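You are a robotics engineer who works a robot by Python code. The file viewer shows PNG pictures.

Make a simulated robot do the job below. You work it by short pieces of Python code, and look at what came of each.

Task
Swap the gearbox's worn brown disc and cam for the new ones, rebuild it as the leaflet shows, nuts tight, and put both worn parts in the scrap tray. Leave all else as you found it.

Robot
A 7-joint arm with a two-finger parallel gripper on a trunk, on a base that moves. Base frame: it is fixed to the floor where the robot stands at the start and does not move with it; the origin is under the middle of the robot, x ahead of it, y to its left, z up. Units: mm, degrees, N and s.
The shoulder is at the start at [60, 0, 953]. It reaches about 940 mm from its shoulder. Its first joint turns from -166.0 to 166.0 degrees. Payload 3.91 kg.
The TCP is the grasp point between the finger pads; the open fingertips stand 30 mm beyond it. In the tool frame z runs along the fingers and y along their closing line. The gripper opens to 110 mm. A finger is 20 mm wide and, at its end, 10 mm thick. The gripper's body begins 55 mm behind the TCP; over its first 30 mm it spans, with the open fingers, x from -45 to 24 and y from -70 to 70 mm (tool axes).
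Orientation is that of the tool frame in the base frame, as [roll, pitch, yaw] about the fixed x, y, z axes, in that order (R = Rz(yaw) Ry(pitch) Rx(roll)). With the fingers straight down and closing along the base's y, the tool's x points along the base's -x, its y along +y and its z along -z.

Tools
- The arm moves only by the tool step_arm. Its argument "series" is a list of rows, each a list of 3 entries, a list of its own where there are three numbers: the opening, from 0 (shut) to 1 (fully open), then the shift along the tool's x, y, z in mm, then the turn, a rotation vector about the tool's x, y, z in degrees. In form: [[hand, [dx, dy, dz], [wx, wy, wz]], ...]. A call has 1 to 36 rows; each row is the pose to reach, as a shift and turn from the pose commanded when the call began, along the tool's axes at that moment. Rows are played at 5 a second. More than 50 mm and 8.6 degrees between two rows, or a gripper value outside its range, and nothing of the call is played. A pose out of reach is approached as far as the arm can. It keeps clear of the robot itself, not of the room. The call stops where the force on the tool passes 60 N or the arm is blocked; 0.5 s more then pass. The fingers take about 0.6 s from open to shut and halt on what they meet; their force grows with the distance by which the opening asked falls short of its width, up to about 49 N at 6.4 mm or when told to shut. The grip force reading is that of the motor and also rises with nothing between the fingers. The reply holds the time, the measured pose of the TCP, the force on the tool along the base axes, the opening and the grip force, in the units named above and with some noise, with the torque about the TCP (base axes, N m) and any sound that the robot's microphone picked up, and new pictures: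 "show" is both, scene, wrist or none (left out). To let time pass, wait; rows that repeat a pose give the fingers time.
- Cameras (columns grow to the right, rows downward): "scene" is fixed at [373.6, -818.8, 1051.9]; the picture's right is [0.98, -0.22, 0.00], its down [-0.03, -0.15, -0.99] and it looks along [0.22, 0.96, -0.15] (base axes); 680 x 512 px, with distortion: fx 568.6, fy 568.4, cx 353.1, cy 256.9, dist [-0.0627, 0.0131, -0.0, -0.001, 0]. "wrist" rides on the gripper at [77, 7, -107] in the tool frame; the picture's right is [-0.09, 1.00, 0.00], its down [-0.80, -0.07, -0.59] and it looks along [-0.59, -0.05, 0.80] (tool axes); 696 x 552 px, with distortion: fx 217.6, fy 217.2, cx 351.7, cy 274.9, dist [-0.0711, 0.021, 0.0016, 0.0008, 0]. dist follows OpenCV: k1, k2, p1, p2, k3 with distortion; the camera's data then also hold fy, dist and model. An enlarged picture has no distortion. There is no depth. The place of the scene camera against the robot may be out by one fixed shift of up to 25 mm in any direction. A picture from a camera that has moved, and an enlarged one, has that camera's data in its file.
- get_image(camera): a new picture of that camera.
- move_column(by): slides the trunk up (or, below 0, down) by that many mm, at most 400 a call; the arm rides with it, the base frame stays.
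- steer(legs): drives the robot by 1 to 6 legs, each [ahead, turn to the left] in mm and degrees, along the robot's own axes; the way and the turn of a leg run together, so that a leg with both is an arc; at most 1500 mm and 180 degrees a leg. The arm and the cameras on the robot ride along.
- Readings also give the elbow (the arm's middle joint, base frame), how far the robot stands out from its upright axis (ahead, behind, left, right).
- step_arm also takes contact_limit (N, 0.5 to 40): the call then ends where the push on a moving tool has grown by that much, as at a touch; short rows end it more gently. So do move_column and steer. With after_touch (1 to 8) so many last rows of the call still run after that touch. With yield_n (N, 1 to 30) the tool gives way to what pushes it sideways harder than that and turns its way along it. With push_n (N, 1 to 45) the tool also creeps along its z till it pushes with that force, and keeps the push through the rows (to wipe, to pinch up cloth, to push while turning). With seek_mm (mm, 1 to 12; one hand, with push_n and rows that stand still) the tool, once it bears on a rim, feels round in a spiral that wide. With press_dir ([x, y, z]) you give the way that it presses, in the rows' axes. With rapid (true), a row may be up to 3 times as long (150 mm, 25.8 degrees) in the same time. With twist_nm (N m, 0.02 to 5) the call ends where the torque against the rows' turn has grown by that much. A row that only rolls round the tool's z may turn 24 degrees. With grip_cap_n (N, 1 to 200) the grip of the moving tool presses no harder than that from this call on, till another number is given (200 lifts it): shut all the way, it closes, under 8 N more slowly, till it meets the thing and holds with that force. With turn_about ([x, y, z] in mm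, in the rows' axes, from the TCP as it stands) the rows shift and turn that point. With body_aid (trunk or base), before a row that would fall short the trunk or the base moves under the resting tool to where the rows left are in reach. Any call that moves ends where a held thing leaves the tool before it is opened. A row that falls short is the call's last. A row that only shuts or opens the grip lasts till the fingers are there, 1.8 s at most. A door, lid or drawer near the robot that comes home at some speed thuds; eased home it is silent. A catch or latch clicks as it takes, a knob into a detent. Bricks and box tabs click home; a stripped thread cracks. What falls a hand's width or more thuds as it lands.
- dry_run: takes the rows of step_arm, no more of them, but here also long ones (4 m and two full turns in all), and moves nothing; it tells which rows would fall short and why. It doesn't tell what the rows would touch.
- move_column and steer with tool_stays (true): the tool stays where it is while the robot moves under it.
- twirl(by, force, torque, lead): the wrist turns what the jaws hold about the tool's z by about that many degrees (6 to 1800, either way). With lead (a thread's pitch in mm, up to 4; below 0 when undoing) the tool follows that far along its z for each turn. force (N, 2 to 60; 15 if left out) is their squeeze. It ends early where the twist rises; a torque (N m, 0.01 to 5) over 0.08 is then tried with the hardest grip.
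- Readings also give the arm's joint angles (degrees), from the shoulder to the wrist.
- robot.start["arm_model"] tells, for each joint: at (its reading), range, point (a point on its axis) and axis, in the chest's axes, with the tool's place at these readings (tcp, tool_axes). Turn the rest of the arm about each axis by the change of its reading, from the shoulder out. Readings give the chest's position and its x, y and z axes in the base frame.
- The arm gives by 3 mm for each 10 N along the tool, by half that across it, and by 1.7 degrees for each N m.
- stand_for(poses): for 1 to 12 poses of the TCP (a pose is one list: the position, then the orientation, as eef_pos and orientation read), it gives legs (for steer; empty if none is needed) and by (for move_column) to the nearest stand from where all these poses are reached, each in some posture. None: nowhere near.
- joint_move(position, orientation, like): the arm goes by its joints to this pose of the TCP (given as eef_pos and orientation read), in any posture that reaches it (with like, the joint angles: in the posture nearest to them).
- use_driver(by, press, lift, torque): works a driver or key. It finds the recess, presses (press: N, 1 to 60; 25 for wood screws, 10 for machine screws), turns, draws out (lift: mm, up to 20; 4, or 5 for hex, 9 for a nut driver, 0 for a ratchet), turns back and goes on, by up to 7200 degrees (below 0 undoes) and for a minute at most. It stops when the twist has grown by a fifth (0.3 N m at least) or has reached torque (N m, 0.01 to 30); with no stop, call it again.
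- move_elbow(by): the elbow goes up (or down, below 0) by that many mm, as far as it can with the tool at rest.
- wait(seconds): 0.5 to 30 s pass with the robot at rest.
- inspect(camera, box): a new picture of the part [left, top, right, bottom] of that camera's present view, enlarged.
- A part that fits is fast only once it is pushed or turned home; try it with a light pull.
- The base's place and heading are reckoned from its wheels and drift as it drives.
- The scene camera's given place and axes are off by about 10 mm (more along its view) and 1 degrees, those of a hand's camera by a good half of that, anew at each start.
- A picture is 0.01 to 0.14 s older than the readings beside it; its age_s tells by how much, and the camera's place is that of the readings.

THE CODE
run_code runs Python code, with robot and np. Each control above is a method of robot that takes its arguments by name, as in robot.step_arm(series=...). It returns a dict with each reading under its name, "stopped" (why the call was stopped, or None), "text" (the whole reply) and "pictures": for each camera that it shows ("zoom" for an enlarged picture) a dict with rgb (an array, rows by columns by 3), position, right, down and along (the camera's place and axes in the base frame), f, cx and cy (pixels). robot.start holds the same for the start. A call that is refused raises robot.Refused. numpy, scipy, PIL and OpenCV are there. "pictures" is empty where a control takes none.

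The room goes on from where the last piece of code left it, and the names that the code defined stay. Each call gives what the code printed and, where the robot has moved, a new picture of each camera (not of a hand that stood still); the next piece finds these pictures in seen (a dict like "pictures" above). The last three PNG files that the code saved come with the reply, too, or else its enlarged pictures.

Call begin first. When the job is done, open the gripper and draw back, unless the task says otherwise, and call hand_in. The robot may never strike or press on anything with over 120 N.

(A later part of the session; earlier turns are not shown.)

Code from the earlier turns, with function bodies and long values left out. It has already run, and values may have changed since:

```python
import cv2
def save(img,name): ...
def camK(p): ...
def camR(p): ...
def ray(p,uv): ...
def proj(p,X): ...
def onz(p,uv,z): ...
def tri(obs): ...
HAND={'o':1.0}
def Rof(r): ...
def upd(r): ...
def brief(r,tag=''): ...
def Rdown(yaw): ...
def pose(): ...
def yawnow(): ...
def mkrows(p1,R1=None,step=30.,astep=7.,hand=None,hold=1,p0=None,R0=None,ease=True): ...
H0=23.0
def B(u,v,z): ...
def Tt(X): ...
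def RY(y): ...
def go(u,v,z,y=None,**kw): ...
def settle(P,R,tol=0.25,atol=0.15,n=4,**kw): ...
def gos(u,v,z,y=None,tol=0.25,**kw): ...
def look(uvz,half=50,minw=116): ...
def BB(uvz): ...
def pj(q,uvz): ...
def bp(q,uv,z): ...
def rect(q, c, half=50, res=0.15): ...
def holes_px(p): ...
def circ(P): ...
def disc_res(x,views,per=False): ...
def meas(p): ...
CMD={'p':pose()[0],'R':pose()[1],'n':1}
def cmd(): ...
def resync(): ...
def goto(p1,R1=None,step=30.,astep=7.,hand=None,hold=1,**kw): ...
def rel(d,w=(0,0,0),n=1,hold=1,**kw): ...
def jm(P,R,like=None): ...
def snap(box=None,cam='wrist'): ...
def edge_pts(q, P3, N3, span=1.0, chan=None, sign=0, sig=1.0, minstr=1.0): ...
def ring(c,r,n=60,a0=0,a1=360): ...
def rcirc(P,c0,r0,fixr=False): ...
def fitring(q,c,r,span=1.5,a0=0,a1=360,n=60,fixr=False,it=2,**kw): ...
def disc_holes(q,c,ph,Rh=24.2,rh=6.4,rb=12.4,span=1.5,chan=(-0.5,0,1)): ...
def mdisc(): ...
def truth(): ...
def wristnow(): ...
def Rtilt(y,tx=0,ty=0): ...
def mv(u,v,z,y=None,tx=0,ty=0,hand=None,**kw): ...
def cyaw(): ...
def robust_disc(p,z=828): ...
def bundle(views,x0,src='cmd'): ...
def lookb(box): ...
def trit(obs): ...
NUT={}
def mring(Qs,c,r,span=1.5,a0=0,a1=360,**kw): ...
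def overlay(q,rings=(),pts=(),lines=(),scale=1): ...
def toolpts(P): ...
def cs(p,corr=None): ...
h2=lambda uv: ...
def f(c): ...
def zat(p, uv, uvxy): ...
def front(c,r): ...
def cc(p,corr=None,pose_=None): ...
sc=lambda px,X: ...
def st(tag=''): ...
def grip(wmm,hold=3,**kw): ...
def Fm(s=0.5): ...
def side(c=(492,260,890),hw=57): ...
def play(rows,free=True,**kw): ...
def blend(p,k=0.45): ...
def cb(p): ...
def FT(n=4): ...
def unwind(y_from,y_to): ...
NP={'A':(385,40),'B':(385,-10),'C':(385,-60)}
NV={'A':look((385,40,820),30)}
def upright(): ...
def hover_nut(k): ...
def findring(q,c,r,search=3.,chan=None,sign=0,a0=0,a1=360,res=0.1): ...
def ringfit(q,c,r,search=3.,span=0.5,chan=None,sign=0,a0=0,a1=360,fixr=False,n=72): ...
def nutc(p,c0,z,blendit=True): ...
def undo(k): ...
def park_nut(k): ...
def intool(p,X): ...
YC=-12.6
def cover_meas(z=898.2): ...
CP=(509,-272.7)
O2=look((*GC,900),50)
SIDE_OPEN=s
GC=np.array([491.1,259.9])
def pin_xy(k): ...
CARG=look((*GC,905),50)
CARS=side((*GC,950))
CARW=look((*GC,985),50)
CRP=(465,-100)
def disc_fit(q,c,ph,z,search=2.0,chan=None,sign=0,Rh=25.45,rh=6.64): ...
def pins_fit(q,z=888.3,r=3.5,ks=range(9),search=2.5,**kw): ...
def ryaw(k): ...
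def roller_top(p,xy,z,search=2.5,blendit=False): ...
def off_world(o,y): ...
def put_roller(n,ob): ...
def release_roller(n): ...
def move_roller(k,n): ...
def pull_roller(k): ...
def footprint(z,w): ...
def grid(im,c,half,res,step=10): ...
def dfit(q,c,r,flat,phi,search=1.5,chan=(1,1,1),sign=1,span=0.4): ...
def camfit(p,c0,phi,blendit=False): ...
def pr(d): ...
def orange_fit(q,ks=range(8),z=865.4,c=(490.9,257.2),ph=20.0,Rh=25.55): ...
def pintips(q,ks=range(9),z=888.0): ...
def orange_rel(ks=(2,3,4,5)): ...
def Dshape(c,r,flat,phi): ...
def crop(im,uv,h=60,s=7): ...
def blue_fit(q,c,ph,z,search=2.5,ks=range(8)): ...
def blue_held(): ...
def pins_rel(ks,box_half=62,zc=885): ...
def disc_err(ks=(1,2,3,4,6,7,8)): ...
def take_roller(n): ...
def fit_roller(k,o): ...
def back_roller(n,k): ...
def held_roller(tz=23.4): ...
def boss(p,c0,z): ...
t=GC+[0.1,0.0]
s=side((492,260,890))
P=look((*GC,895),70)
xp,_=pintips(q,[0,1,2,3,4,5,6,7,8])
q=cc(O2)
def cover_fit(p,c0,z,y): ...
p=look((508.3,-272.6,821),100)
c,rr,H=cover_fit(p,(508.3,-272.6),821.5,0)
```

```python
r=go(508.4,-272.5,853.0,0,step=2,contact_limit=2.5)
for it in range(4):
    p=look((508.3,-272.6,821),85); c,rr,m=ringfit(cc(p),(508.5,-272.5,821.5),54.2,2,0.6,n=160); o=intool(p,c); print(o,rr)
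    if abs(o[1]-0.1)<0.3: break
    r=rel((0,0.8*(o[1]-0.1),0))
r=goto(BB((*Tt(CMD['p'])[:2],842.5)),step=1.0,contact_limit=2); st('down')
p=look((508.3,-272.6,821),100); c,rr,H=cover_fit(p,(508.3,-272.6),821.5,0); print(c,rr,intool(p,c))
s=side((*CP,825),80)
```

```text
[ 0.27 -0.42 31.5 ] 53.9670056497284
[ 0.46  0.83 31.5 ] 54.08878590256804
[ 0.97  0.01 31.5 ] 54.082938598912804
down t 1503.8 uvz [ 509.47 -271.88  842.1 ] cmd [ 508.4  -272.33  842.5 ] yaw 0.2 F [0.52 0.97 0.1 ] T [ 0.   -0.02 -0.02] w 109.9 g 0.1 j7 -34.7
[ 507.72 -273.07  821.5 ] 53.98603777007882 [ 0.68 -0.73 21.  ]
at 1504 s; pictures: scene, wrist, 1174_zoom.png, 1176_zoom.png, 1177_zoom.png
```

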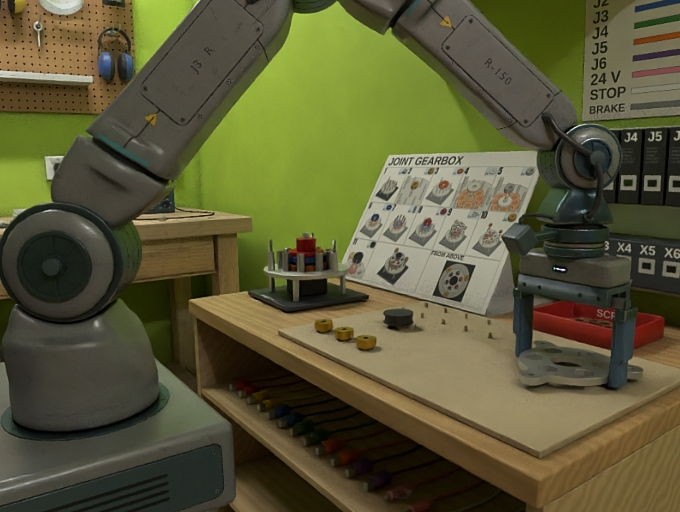

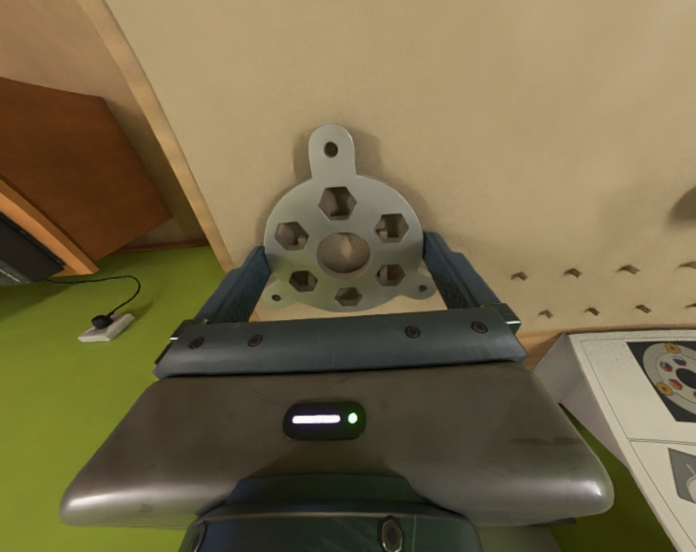

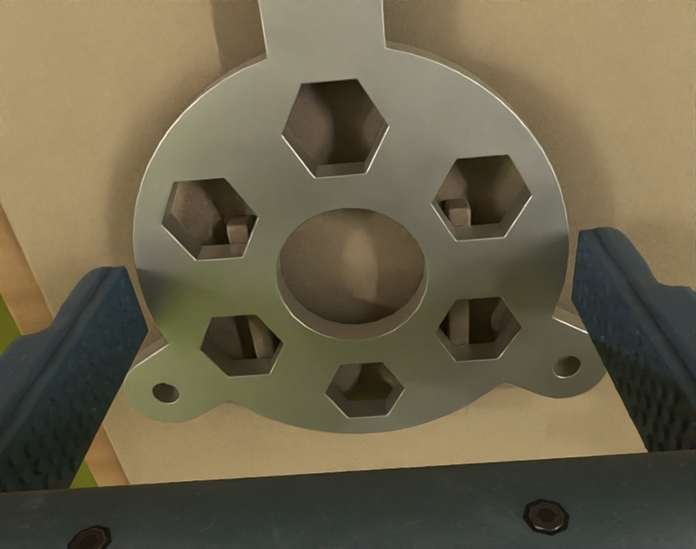

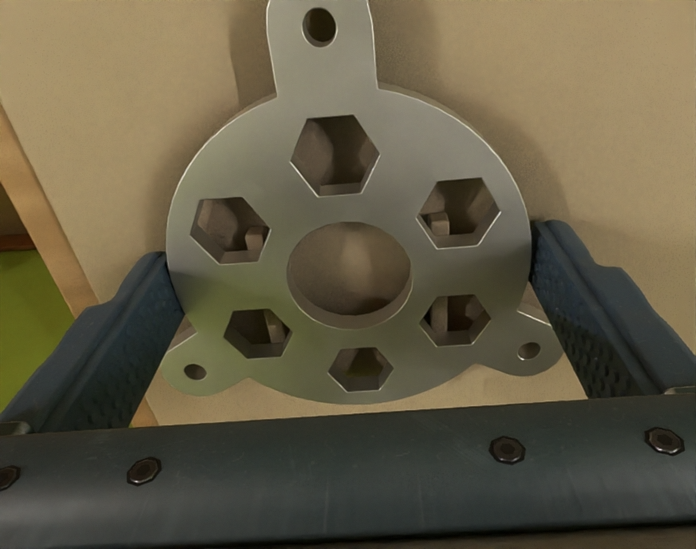

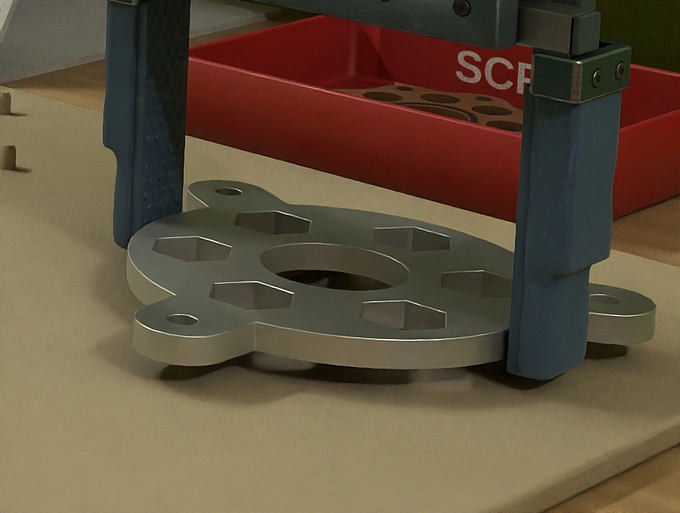

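```python
r=grip(0,hold=4,grip_cap_n=35); st('grip')
r=rel((0,0,15),n=5,contact_limit=8); r=go(*CP,930,0,step=15); r=go(470,0,990,0,step=20); r=go(*GC,990,YC,step=20); r=mv(*GC,975,YC,step=10)
def cover_held():
    X=Tt(CMD['p'])-[0,0,20.8]; y=cyaw(); p=look(X+[-8,0,0],100); c,rr,H=cover_fit(p,X,X[2],y)
    P3=np.array([h[0] for h in H]); cp_=Tt(cc(p)['position']); m=P3.mean(0); R=np.linalg.norm(P3-m,axis=1).mean()
    ang=np.mean([(np.degrees(np.arctan2(*(P3[i]-m)[1::-1]))-a-y+180)%360-180 for i,a in enumerate((180,60,-60))])
    m2=cp_+(m-cp_)*66.1/R
    print('   rim',intool(p,c),rr.round(2),'holes',intool(p,m),R.round(2),'scaled',intool(p,m2),'ang',ang.round(2),[h[2].round(2) for h in H])
    return intool(p,m2),ang,p
CVO,cang,p=cover_held()
YC2=-12.45-cang
t=GC+[0.2,0]-off_world(CVO,YC2); print(t,YC2)
r=mv(*t,946,YC2,step=6); st()
P=look((*GC,915),100); q=cc(P)
save(overlay(q,[((*(GC+66.1*np.array([np.cos(np.radians(a)),np.sin(np.radians(a))])),911.5),2.0) for a in (167.55,47.55,-72.45)],scale=1.5),'g0.png')
s=side((492,260,900),62); save(cv2.resize(s['rgb'][100:400],None,fx=2,fy=2,interpolation=cv2.INTER_CUBIC),'g1.png')
```

```text
grip t 1505.0 uvz [ 509.55 -271.69  842.  ] cmd [ 508.4  -272.33  842.5 ] yaw 0.2 F [-0.1   0.38  0.25] T [-0.02  0.03 -0.03] w 106.6 g 29.6 j7 -34.6
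   rim [ 0.66  0.15 20.8 ] 53.84 holes [ 0.7  0.1 20.8] 66.09 scaled [ 0.68  0.1  20.82] ang -0.24 [np.float64(0.05), np.float64(0.06), np.float64(0.05)]
[491.95 259.66] -12.208400896762424
 t 1516.9 uvz [491.74 260.14 944.6 ] cmd [491.95 259.66 946.  ] yaw -12.3 F [ 0.04  0.85 -0.6 ] T [ 0.02 -0.02 -0.03] w 106.6 g 29.6 j7 47.9
at 1517 s; pictures: scene, wrist, g0.png, g1.png
```

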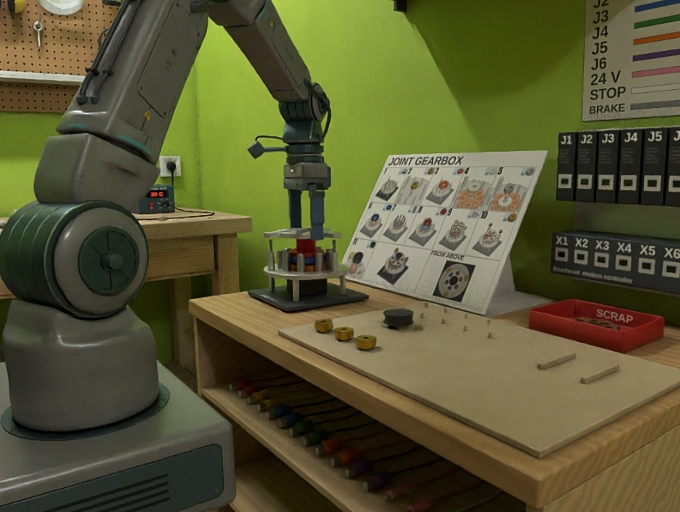

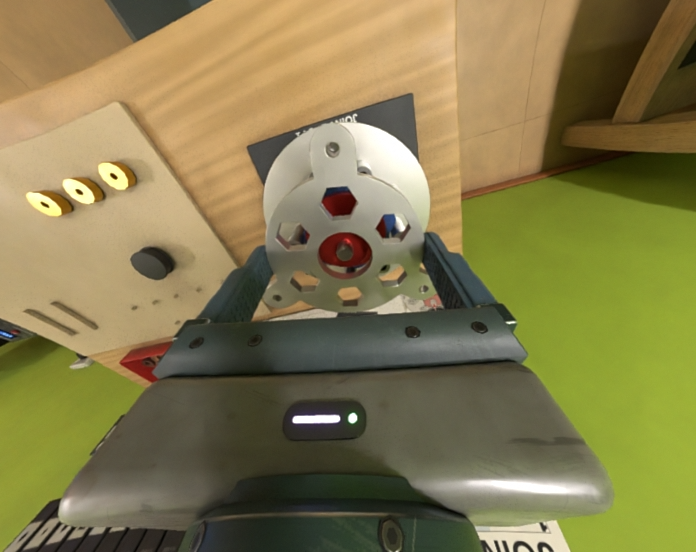

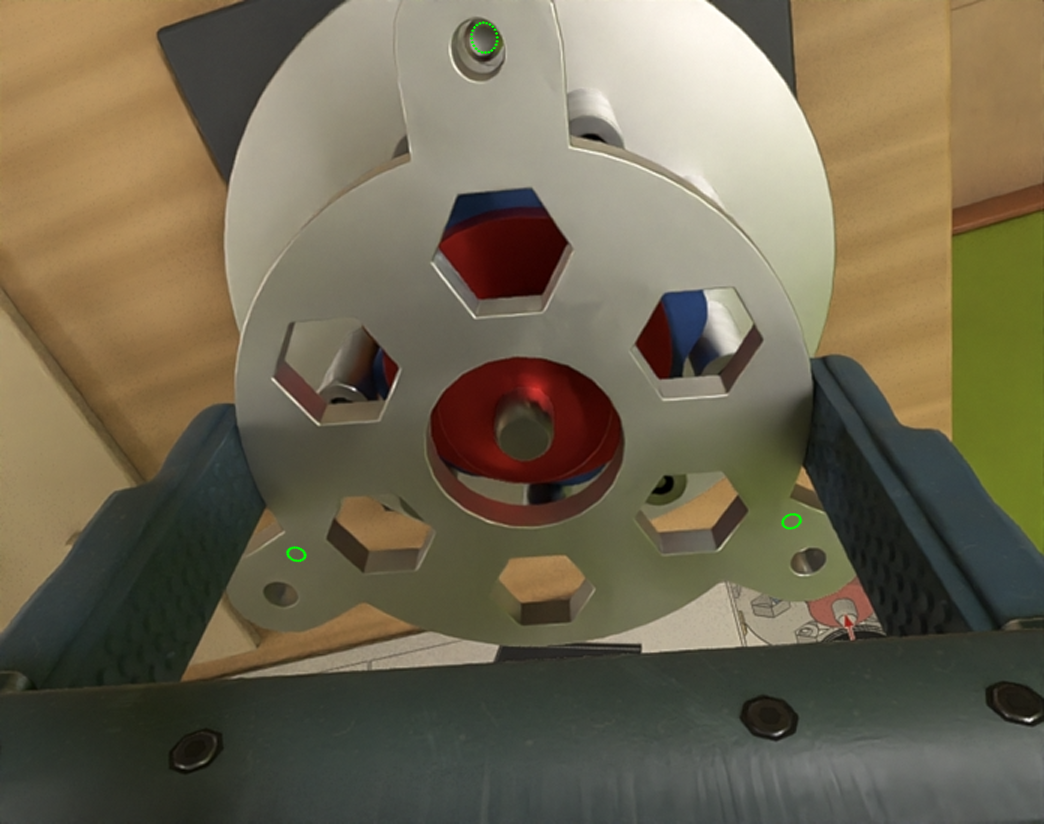

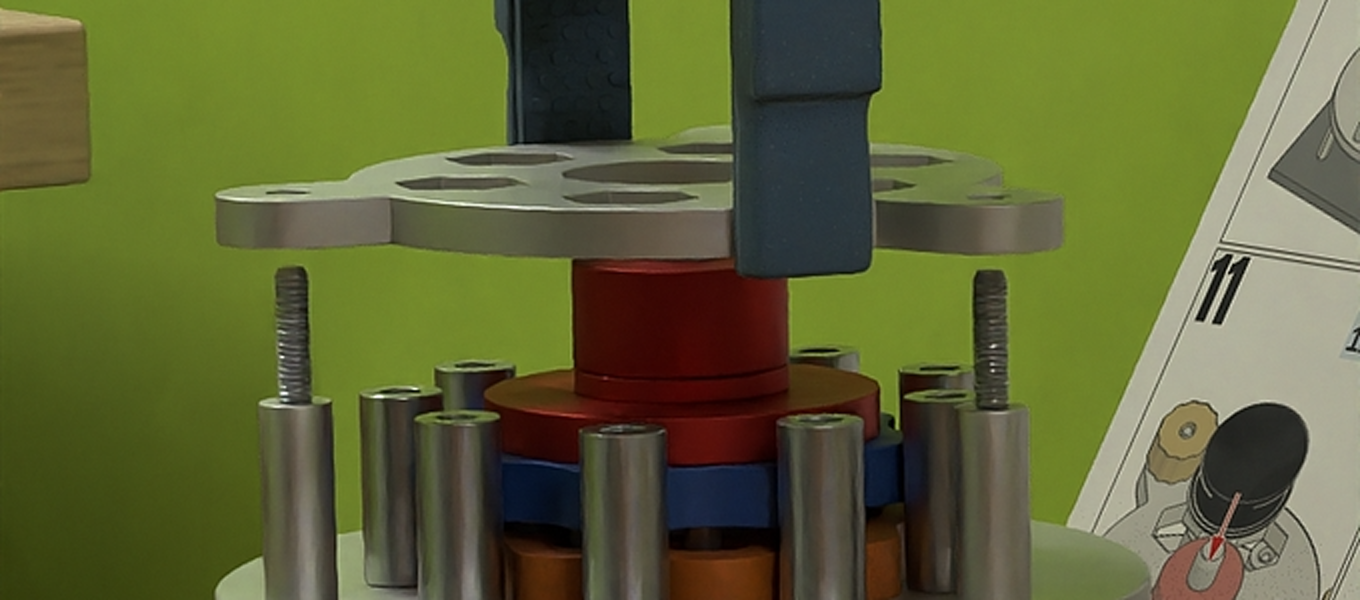

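```python
r=go(*t,914,YC2,step=1.0,contact_limit=4); st('down'); print(Fm())
s=side((492,260,895))
```

```text
STOP stopped in row 28: the force on the tool changed by as much as was asked; the commanded pose now lies on the row's line, as far along as the tool got
down t 1523.1 uvz [492.71 260.38 919.2 ] cmd [491.95 259.66 919.2 ] yaw -12.4 F [-0.05  0.13 -1.7 ] T [-0.04  0.03  0.  ] w 106.6 g 29.3 j7 48.3
   !! stopped in row 28: the force on the tool changed by as much as was asked; the commanded pose now lies on the row's line, as far along as the tool got
[-0.06 -0.03 -1.45]
at 1524 s; pictures: scene, wrist, 1192_zoom.png
```

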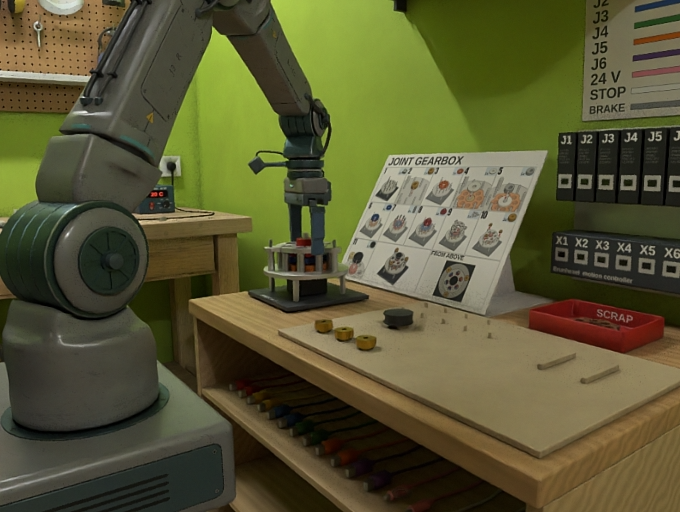

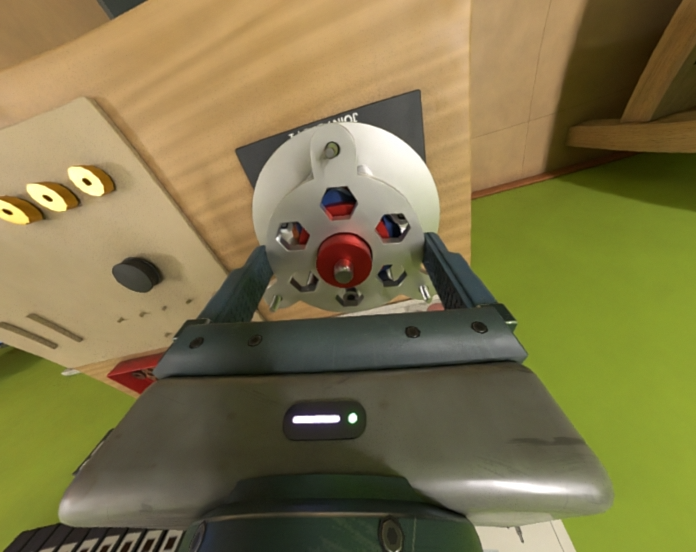

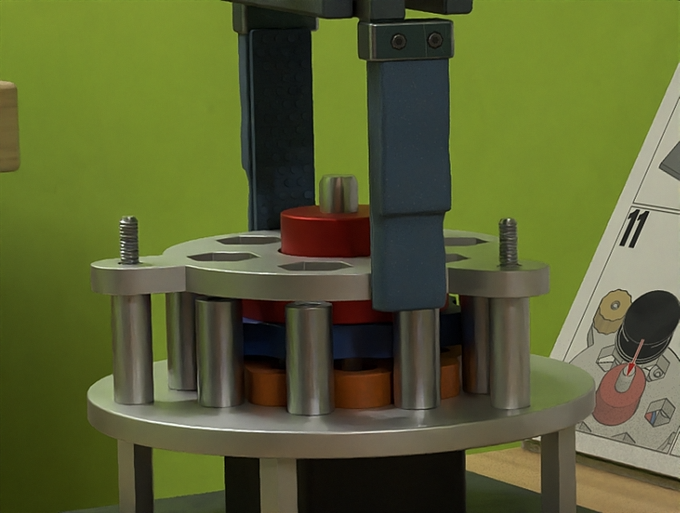

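```python
r=rel((0,0,-0.5)); r=grip(110,hold=4); r=rel((0,0,14),n=10,contact_limit=4); st(); r=rel((0,0,50),n=3)
def nut_hole(p,c0,z): return ringfit(cc(p),(c0[0],c0[1],z),3.4,3.0,0.4,chan=(1,0.5,-1.2),sign=1)
def nut_phase(p,c):
    q=cc(p); P,N=ring(c,12.6,180); e,t_,s_,ok=edge_pts(q,P,N,0.9); a=np.radians(np.arange(180)*2.0)
    return (np.degrees(np.angle(np.sum((t_-t_[ok].mean())[ok]*np.exp(12j*a[ok]))))/12)%30
def take_nut(k):
    xy=np.array(NP[k],float); c=nutc(NV[k],xy,821.8)[0]; ph=nut_phase(NV[k],nutc(NV[k],xy,821.8,False)[0]); xy=c[:2]
    y=((ph+15-90)+15)%30-15
    r=go(420,100,985,0,hand=35/110); r=go(*xy,900,y); r=mv(*xy,858,y,step=15)
    p=look((*xy,821.8),20); c,rr,m=nut_hole(p,xy,821.8); print('take',k,c,rr.round(2),'lobes',ph.round(1),nut_phase(p,c).round(1),'yaw',y.round(1),intool(p,c))
    t=0.5*(xy+c[:2])
    r=go(*t,841.3,y,step=2,contact_limit=3)
    if r['stopped']: st('early'); return None
    r=grip(0,hold=4,grip_cap_n=30); st('grip')
    r=rel((0,0,15),n=4,contact_limit=6); r=go(*t,900,y)
    X=Tt(CMD['p'])-[0,0,19.5]; p=look(X,20); c,rr,m=nut_hole(p,X,X[2]); o=intool(p,c); print('held',o,rr.round(2))
    r=go(420,100,985,y)
    return o
def stud_xy(k): a=np.radians(dict(A=167.55,B=-72.45,C=47.55)[k]); return GC+[0.3,0]+66.1*np.array([np.cos(a),np.sin(a)])
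print([(stud_xy(k),NUT[k][:2]) for k in 'ABC'])
o=take_nut('A')
```

```text
t 1527.6 uvz [492.81 260.12 932.9 ] cmd [491.95 259.66 932.7 ] yaw -12.3 F [-0.13 -0.05 -0.5 ] T [ 0.01 -0.05 -0.01] w 110.2 g 0.0 j7 48.1
[(array([426.85, 274.15]), array([427.3, 274.3])), (array([511.33, 196.88]), array([511.6, 196.6])), (array([536.01, 308.67]), array([536.6, 308.4]))]
take A [383.79  39.88 821.8 ] 3.32 lobes 26.0 25.8 yaw 11.0 [-0.02 -0.14 36.2 ]
grip t 1537.6 uvz [384.21  39.84 841.2 ] cmd [383.77  39.94 841.3 ] yaw 11.1 F [-0.03  0.16  0.17] T [-0.   -0.05  0.03] w 24.5 g 28.3 j7 -2.8
held [-0.93  0.15 19.5 ] 3.33
at 1541 s; pictures: scene, wrist, 1202_zoom.png, 1207_zoom.png
```

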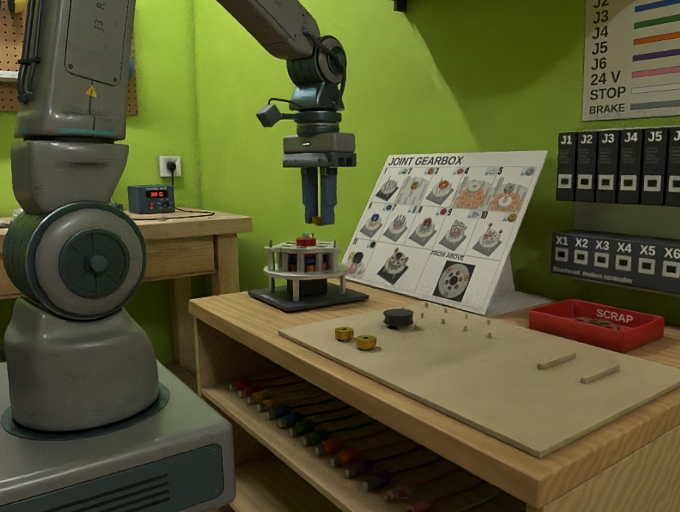

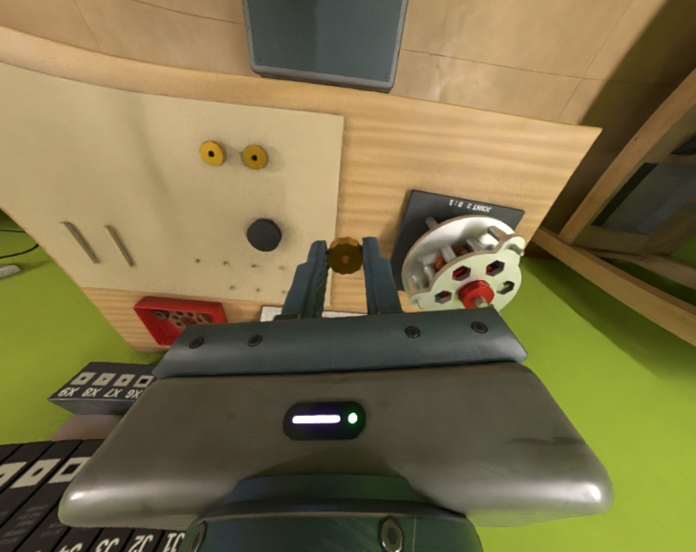

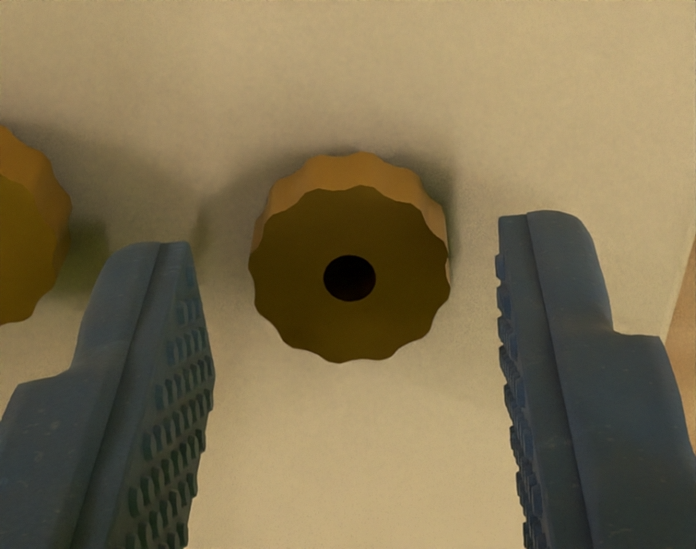

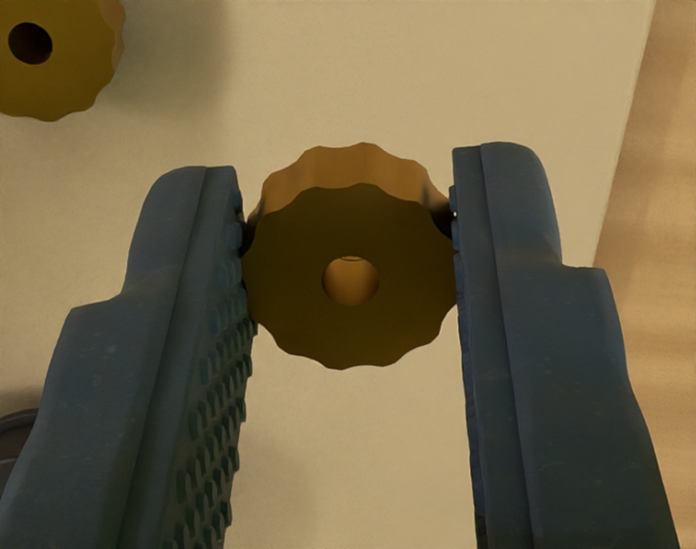

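```python
def held_nut():
    X=Tt(CMD['p'])-[0,0,19.5]; p=look(X,20); c,rr,m=ringfit(cc(p),X,3.35,2.5,0.4); c2,r2,m2=ringfit(cc(p),c,12.7,0.8,0.9,a0=cyaw()-70,a1=cyaw()+70); print('   held',intool(p,c),rr.round(2),m.round(2),intool(p,c2),r2.round(2)); return intool(p,c)
o=held_nut()
def start_nut(k,o,y=90):
    s_=0.5*(stud_xy(k)+NUT[k][:2]); t=s_-off_world(o,y)
    r=go(*t,985,y,step=25); r=mv(*t,950,y,step=10)
    for it,d in enumerate([(0,0),(1,0),(-1,0),(0,1),(0,-1)]):
        if it: r=rel((0,0,3)); r=mv(t[0]+d[0],t[1]+d[1],949,y)
        r=goto(BB((*Tt(CMD['p'])[:2],931)),step=1.0,contact_limit=3); F=Fm(); z=Tt(pose()[0])[2]; print('   stop z %.1f'%z,F)
        if z<941: return True
    return False
print(start_nut('A',o)); st()
p=look((*NUT['A'][:2],915),20); s=side((427,274,900))
```

```text
held [-0.6   0.22 19.5 ] 3.32 0.04 [-0.31 -0.15 19.5 ] 12.78
STOP stopped in row 14: the force on the tool changed by as much as was asked; the commanded pose now lies on the row's line, as far along as the tool got
   stop z 937.8 [-1.22  0.48  0.42]
True
 t 1548.9 uvz [426.6  273.56 937.8 ] cmd [427.29 273.62 937.8 ] yaw 89.9 F [-1.22  0.48  0.42] T [0.02 0.08 0.03] w 23.1 g 28.6 j7 -45.7
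at 1549 s; pictures: scene, wrist, 1210_zoom.png, 1215_zoom.png, 1216_zoom.png
```

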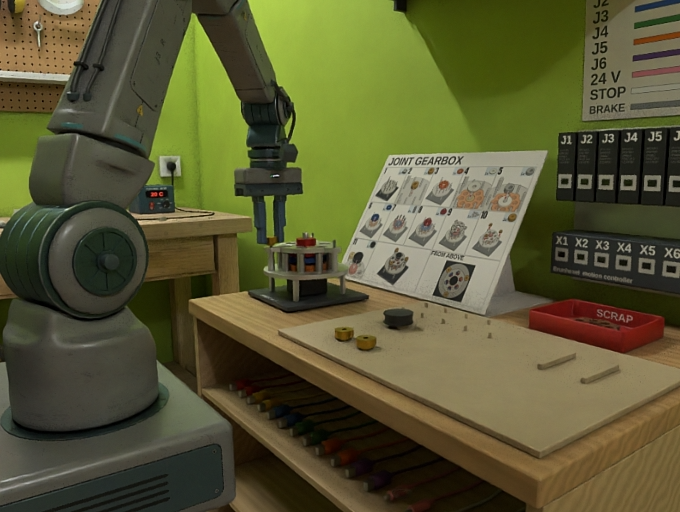

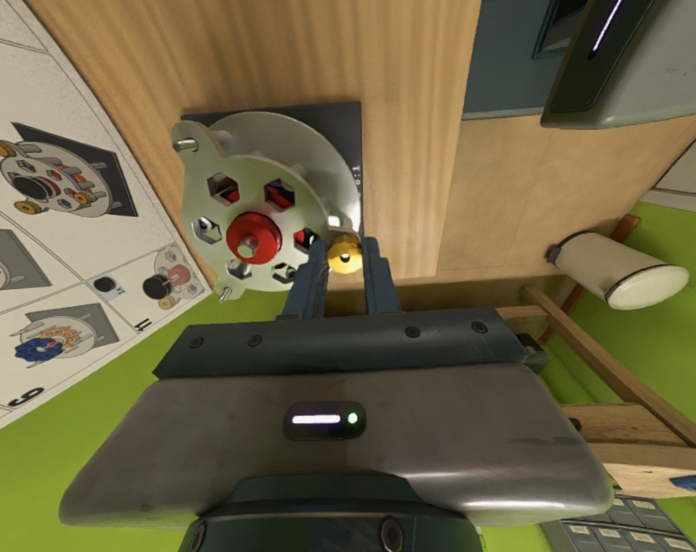

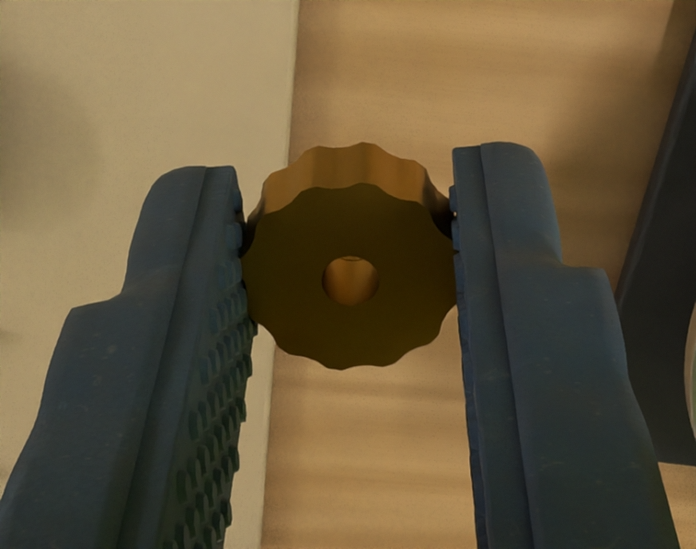

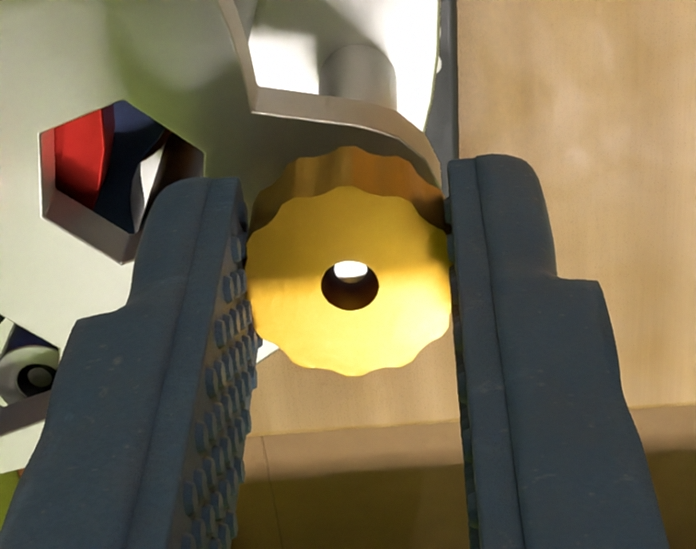

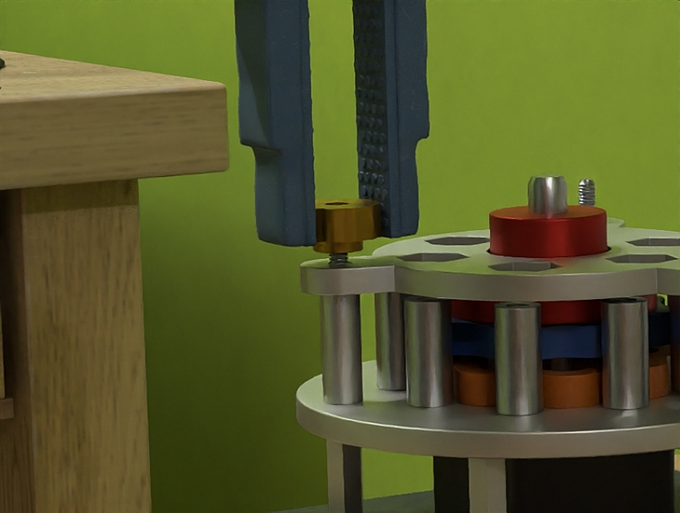

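```python
def turn(deg,dz=0.0,step=10.,about=(0,0),hold=2,**kw):
    # deg>0 = clockwise from above (tighten); dz>0 = down
    n=int(np.ceil(abs(deg)/step)); rows=[[HAND['o'],[0,0,float(dz*(i+1)/n)],[0,0,float(deg*(i+1)/n)]] for i in range(n)]
    if np.any(about): kw['turn_about']=[float(about[0]),float(about[1]),0.]
    return play(rows+[rows[-1]]*hold,**kw)
r=rel((0,0,-1.5),n=2); print(Fm())
for i in range(3):
    r=turn(60,0.2,step=8,about=o[:2],twist_nm=0.2); st(str(i))
    if r['stopped']: break
r=rel((0,0,3.0),n=4,contact_limit=5); st('pull'); print(Fm())
```

```text
[-1.01  0.31  2.76]
0 t 1552.2 uvz [426.33 273.68 937.6 ] cmd [426.66 273.74 936.1 ] yaw 29.8 F [-0.34 -0.57  2.81] T [-0.    0.02  0.04] w 23.1 g 28.0 j7 10.8
1 t 1554.3 uvz [426.31 273.9  937.5 ] cmd [426.45 274.34 935.9 ] yaw -30.2 F [-0.31 -0.06  2.39] T [-0.01  0.    0.02] w 23.1 g 29.0 j7 67.6
2 t 1556.5 uvz [426.61 274.1  937.3 ] cmd [426.86 274.83 935.7 ] yaw -90.0 F [-0.38 -0.13  2.98] T [-0.04  0.02  0.01] w 23.1 g 28.7 j7 124.4
pull t 1558.2 uvz [426.61 274.1  937.3 ] cmd [426.86 274.83 937.3 ] yaw -89.9 F [-0.11 -1.8  -0.6 ] T [-0.02  0.02 -0.01] w 23.1 g 28.5 j7 124.4
   !! stopped in row 5: the force on the tool changed by as much as was asked; the commanded pose now lies on the row's line, as far along as the tool got
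[-0.19 -1.16 -0.14]
at 1559 s; pictures: scene, wrist
```

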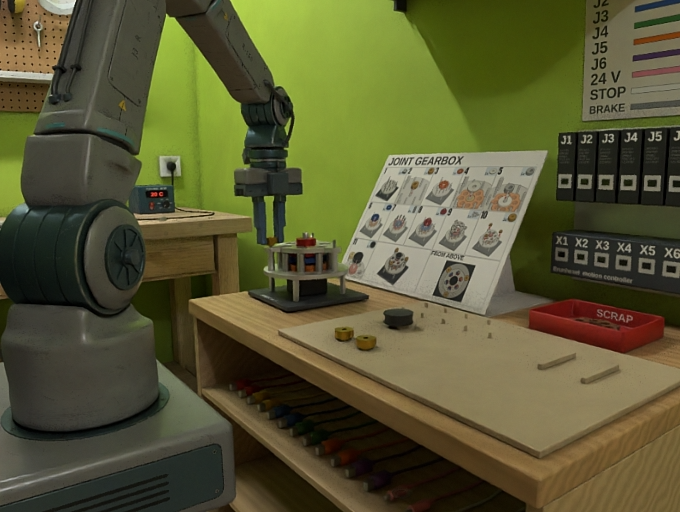

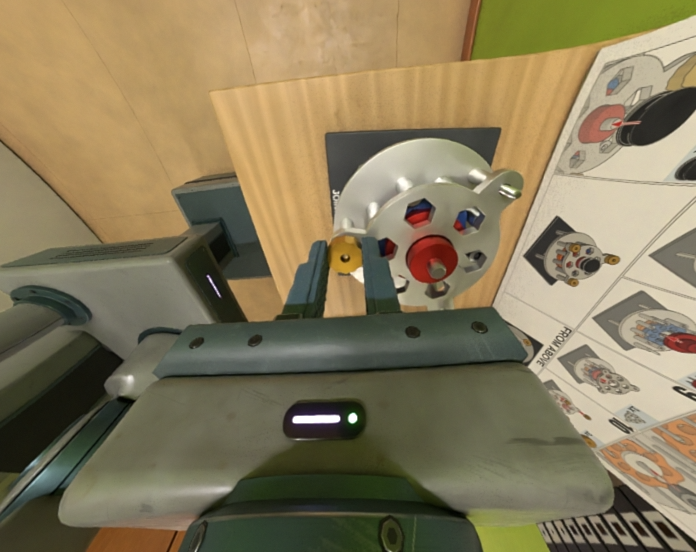

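```python
def stroke(c,z,lim=0.12,y0=90,deg=180):
    r=grip(33); y=cyaw()
    r=go(c[0],c[1],z,(y+y0)/2,astep=8,hold=0); r=go(c[0],c[1],z,y0,astep=8); r=jm(B(c[0],c[1],z),RY(y0))
    r=grip(0,hold=4,grip_cap_n=200)
    r=turn(deg,deg/360,step=8,twist_nm=lim); st('stroke')
    return r
def run_down(c,z,nmax=10):
    for i in range(nmax):
        r=stroke(c,z)
        if r['stopped']: return z,True
        z-=0.5
    return z,False
cA=np.array([427.1,274.2]); z,hit=run_down(cA,935.7); print(z,hit,FT(3))
s=side((427,274,900))
```

```text
stroke t 1572.3 uvz [427.6  272.59 935.4 ] cmd [427.1 274.2 935.2] yaw -90.1 F [-2.45 -2.39 -0.06] T [-0.   -0.03  0.06] w 22.9 g 48.9 j7 124.6
stroke t 1585.8 uvz [427.38 273.34 933.7 ] cmd [427.1 274.2 934.7] yaw -90.2 F [-1.42 -2.09 -0.1 ] T [-0.   -0.01 -0.01] w 22.9 g 48.5 j7 124.7
stroke t 1599.0 uvz [426.43 274.94 933.6 ] cmd [427.1 274.2 934.2] yaw -90.2 F [-0.13 -0.39  0.05] T [-0.   -0.03 -0.03] w 22.9 g 49.1 j7 124.9
stroke t 1612.3 uvz [428.17 272.9  932.8 ] cmd [427.1 274.2 933.7] yaw -90.3 F [-1.51 -3.42  0.13] T [ 0.02 -0.01  0.04] w 23.1 g 49.1 j7 124.8
stroke t 1625.5 uvz [427.09 273.68 931.9 ] cmd [427.1 274.2 933.2] yaw -90.2 F [-2.22 -2.87  0.47] T [-0.02 -0.    0.02] w 23.0 g 48.3 j7 125.0
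stroke t 1638.9 uvz [426.   273.93 931.8 ] cmd [427.1 274.2 932.7] yaw -90.2 F [-2.29 -3.65  0.14] T [0.03 0.01 0.  ] w 23.1 g 48.7 j7 124.9
stroke t 1653.3 uvz [426.51 274.36 931.7 ] cmd [427.1 274.2 932.2] yaw -90.0 F [-2.42  0.52  0.4 ] T [-0.03 -0.03  0.05] w 23.1 g 48.6 j7 124.7
stroke t 1662.4 uvz [427.65 273.98 932.6 ] cmd [427.65 273.98 932.6 ] yaw 79.1 F [ 0.33 -0.25 -0.5 ] T [-0.04  0.09 -0.15] w 22.9 g 49.1 j7 -34.5
   !! stopped in row 3: the torque grew by the amount asked; the commanded pose is now the measured one
932.2 True (array([-0.2 , -0.44,  0.17]), array([-0.02,  0.  , -0.03]))
at 1664 s; pictures: scene, wrist, 1277_zoom.png
```

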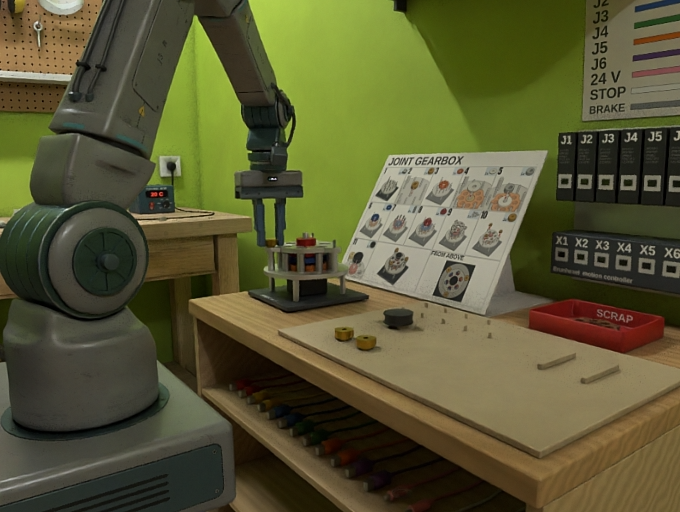

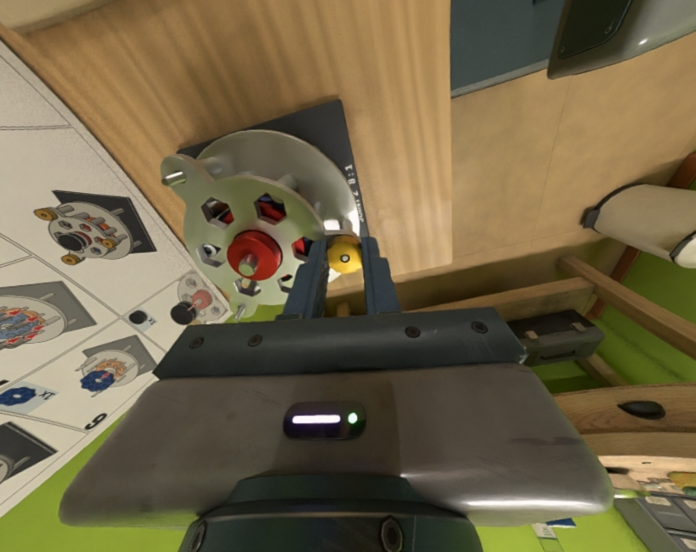

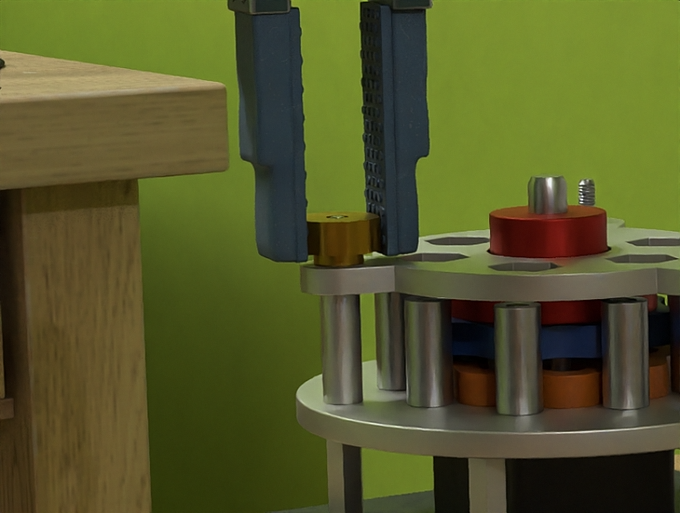

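```python
def tighten(target=0.3,step=2.0,nmax=30):
    y0=yawnow(); out=[]
    for i in range(nmax):
        r=turn(step,0,hold=2); Ts=[r['ft_torque'][2]]+[upd(robot.wait(seconds=0.5))['ft_torque'][2]]
        T=np.mean(Ts); out.append((round((y0-yawnow()+180)%360-180,1),round(float(T),2)))
        if any(k in r['text'] for k in('crack','sound','heard')): print(r['text']); break
        if r['stopped']: print(r['stopped']); break
        if T>=target: break
    print([(float(a),b) for a,b in out]); st('tight'); return T
T=tighten(0.2)
p=look((*NUT['A'][:2],912),20)
```

```text
[(1.9, 0.09), (3.8, 0.07), (5.9, 0.1), (7.8, 0.08), (9.9, 0.11), (11.8, 0.06), (14.0, 0.12), (15.8, 0.09), (17.8, 0.11), (19.8, 0.13), (21.7, 0.07), (23.8, 0.12), (25.8, 0.09), (27.7, 0.09), (29.6, 0.11), (32.0, 0.12), (33.8, 0.12), (35.7, 0.14), (38.0, 0.17), (39.7, 0.16), (41.6, 0.14), (43.9, 0.17), (45.7, 0.12), (47.9, 0.18), (49.8, 0.12), (51.9, 0.15), (53.6, 0.15), (56.0, 0.16), (57.7, 0.17), (59.8, 0.18)]
tight t 1699.9 uvz [427.98 273.74 932.5 ] cmd [427.65 273.98 932.6 ] yaw 19.7 F [ 0.2  -0.4   0.15] T [0.08 0.02 0.12] w 22.9 g 49.1 j7 21.1
at 1700 s; pictures: scene, wrist, 1339_zoom.png
```

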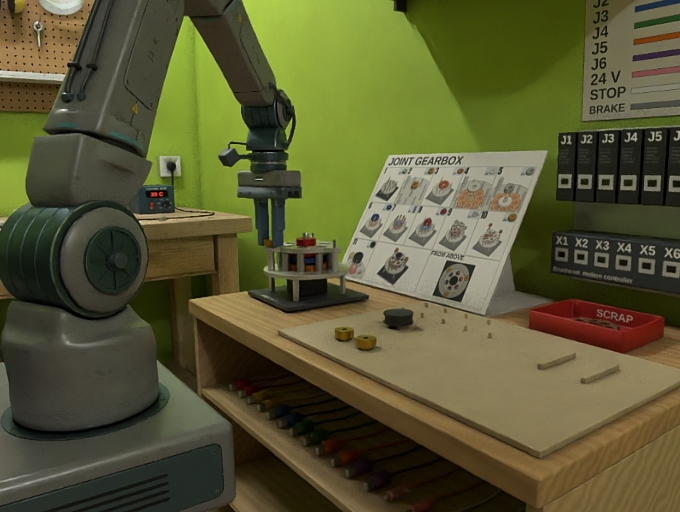

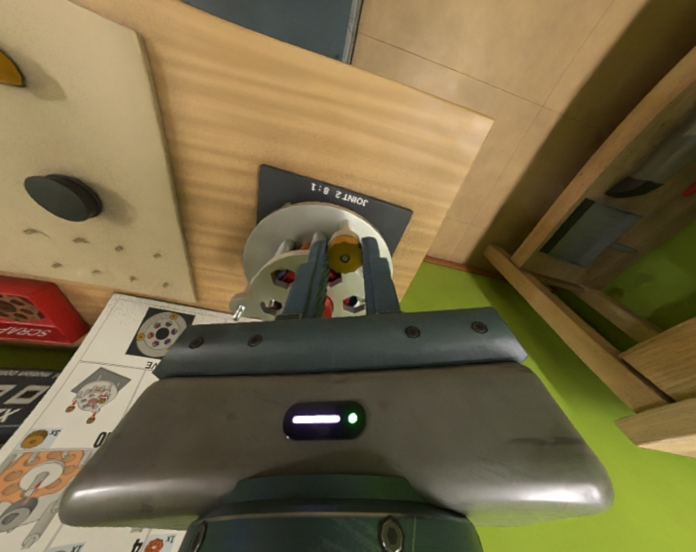

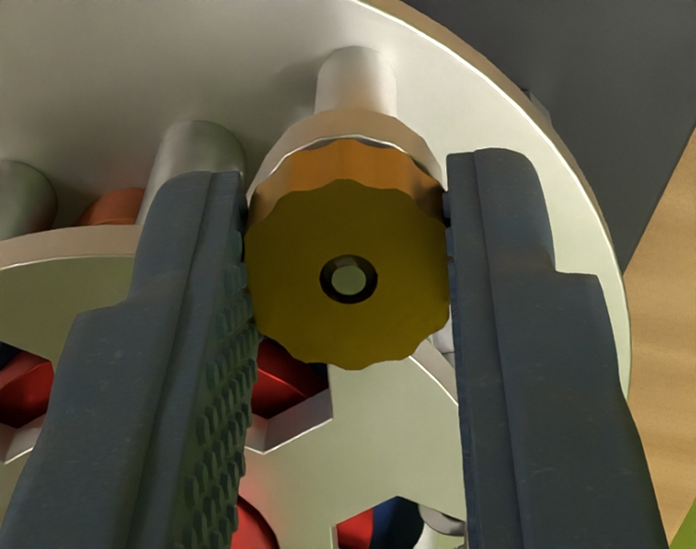

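```python
def tighten(target=0.21,step=5.0,nmax=30,navg=4):
    y0=yawnow(); out=[]; T=0
    for i in range(nmax):
        r=turn(step,step/360,hold=2); txt=r['text']; Ts=[r['ft_torque'][2]]+[upd(robot.wait(seconds=0.5))['ft_torque'][2] for j in range(navg-1)]
        T=np.mean(Ts); out.append((round((y0-yawnow())%360,1),round(float(T),3)))
        if any(k in txt for k in('crack','sound','heard')): print(txt); break
        if r['stopped']: print(r['stopped']); break
        if T>=target: break
    print([(float(a),b) for a,b in out]); st('tight'); return T
T=tighten(0.21,5,10,6)
p=look((*NUT['A'][:2],912),20)
```

```text
[(5.1, 0.097), (10.0, 0.115), (14.9, 0.123), (20.2, 0.148), (25.1, 0.127), (30.0, 0.105), (35.2, 0.165), (40.0, 0.143), (45.1, 0.168), (50.0, 0.138)]
tight t 1732.3 uvz [427.95 273.42 932.5 ] cmd [427.97 273.56 932.44] yaw -30.3 F [-0.01 -0.95  0.21] T [ 0.01 -0.03  0.09] w 22.9 g 48.6 j7 68.4
at 1732 s; pictures: scene, wrist, 1401_zoom.png
```

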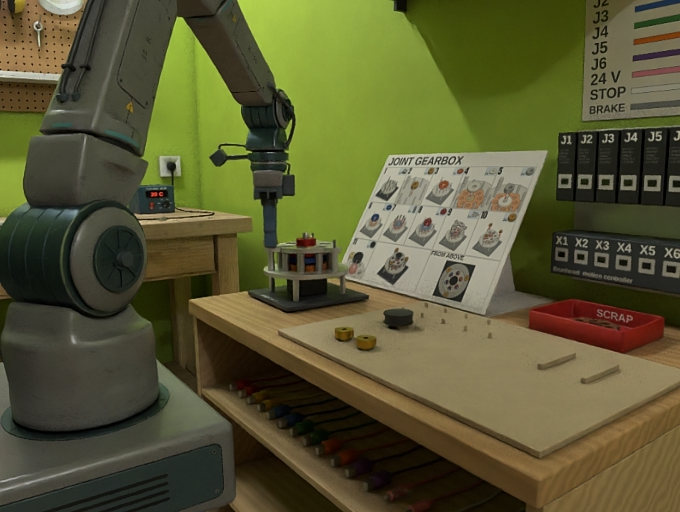

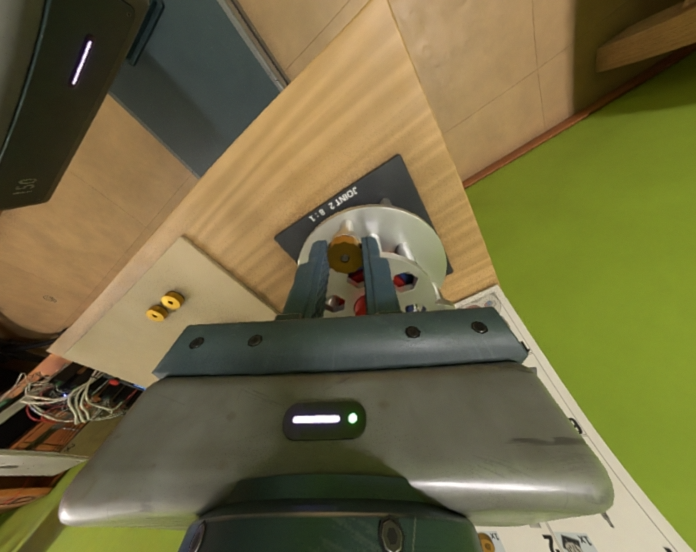

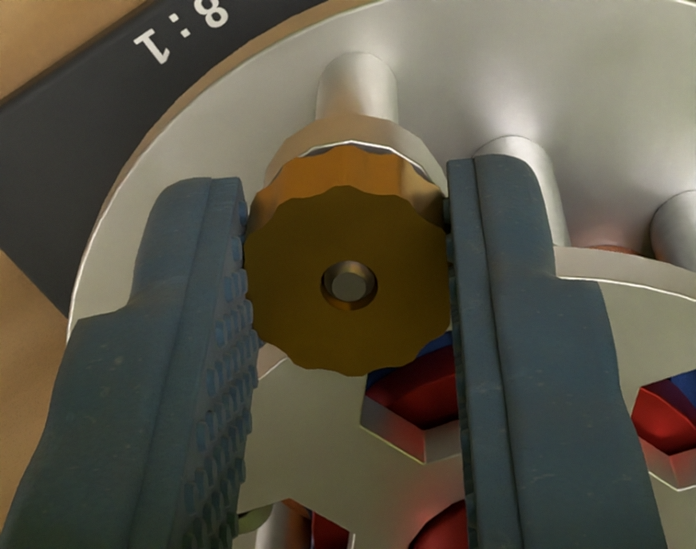

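```python
print([upd(robot.wait(seconds=0.5))['ft_torque'][2] for j in range(6)])
for i in range(3):
    r=turn(2.0,0,hold=0); print(round(yawnow()-H0,1),r['ft_torque'][2],[upd(robot.wait(seconds=0.5))['ft_torque'][2] for j in range(8)])
```

```text
[0.09, 0.11, 0.1, 0.11, 0.08, 0.14]
-31.6 0.42 [0.24, 0.15, 0.12, 0.07, 0.1, 0.12, 0.11, 0.07]
-33.6 0.43 [0.26, 0.13, 0.07, 0.12, 0.11, 0.1, 0.13, 0.07]
-35.7 0.44 [0.19, 0.12, 0.11, 0.08, 0.1, 0.13, 0.13, 0.1]
at 1749 s; pictures: scene, wrist
```

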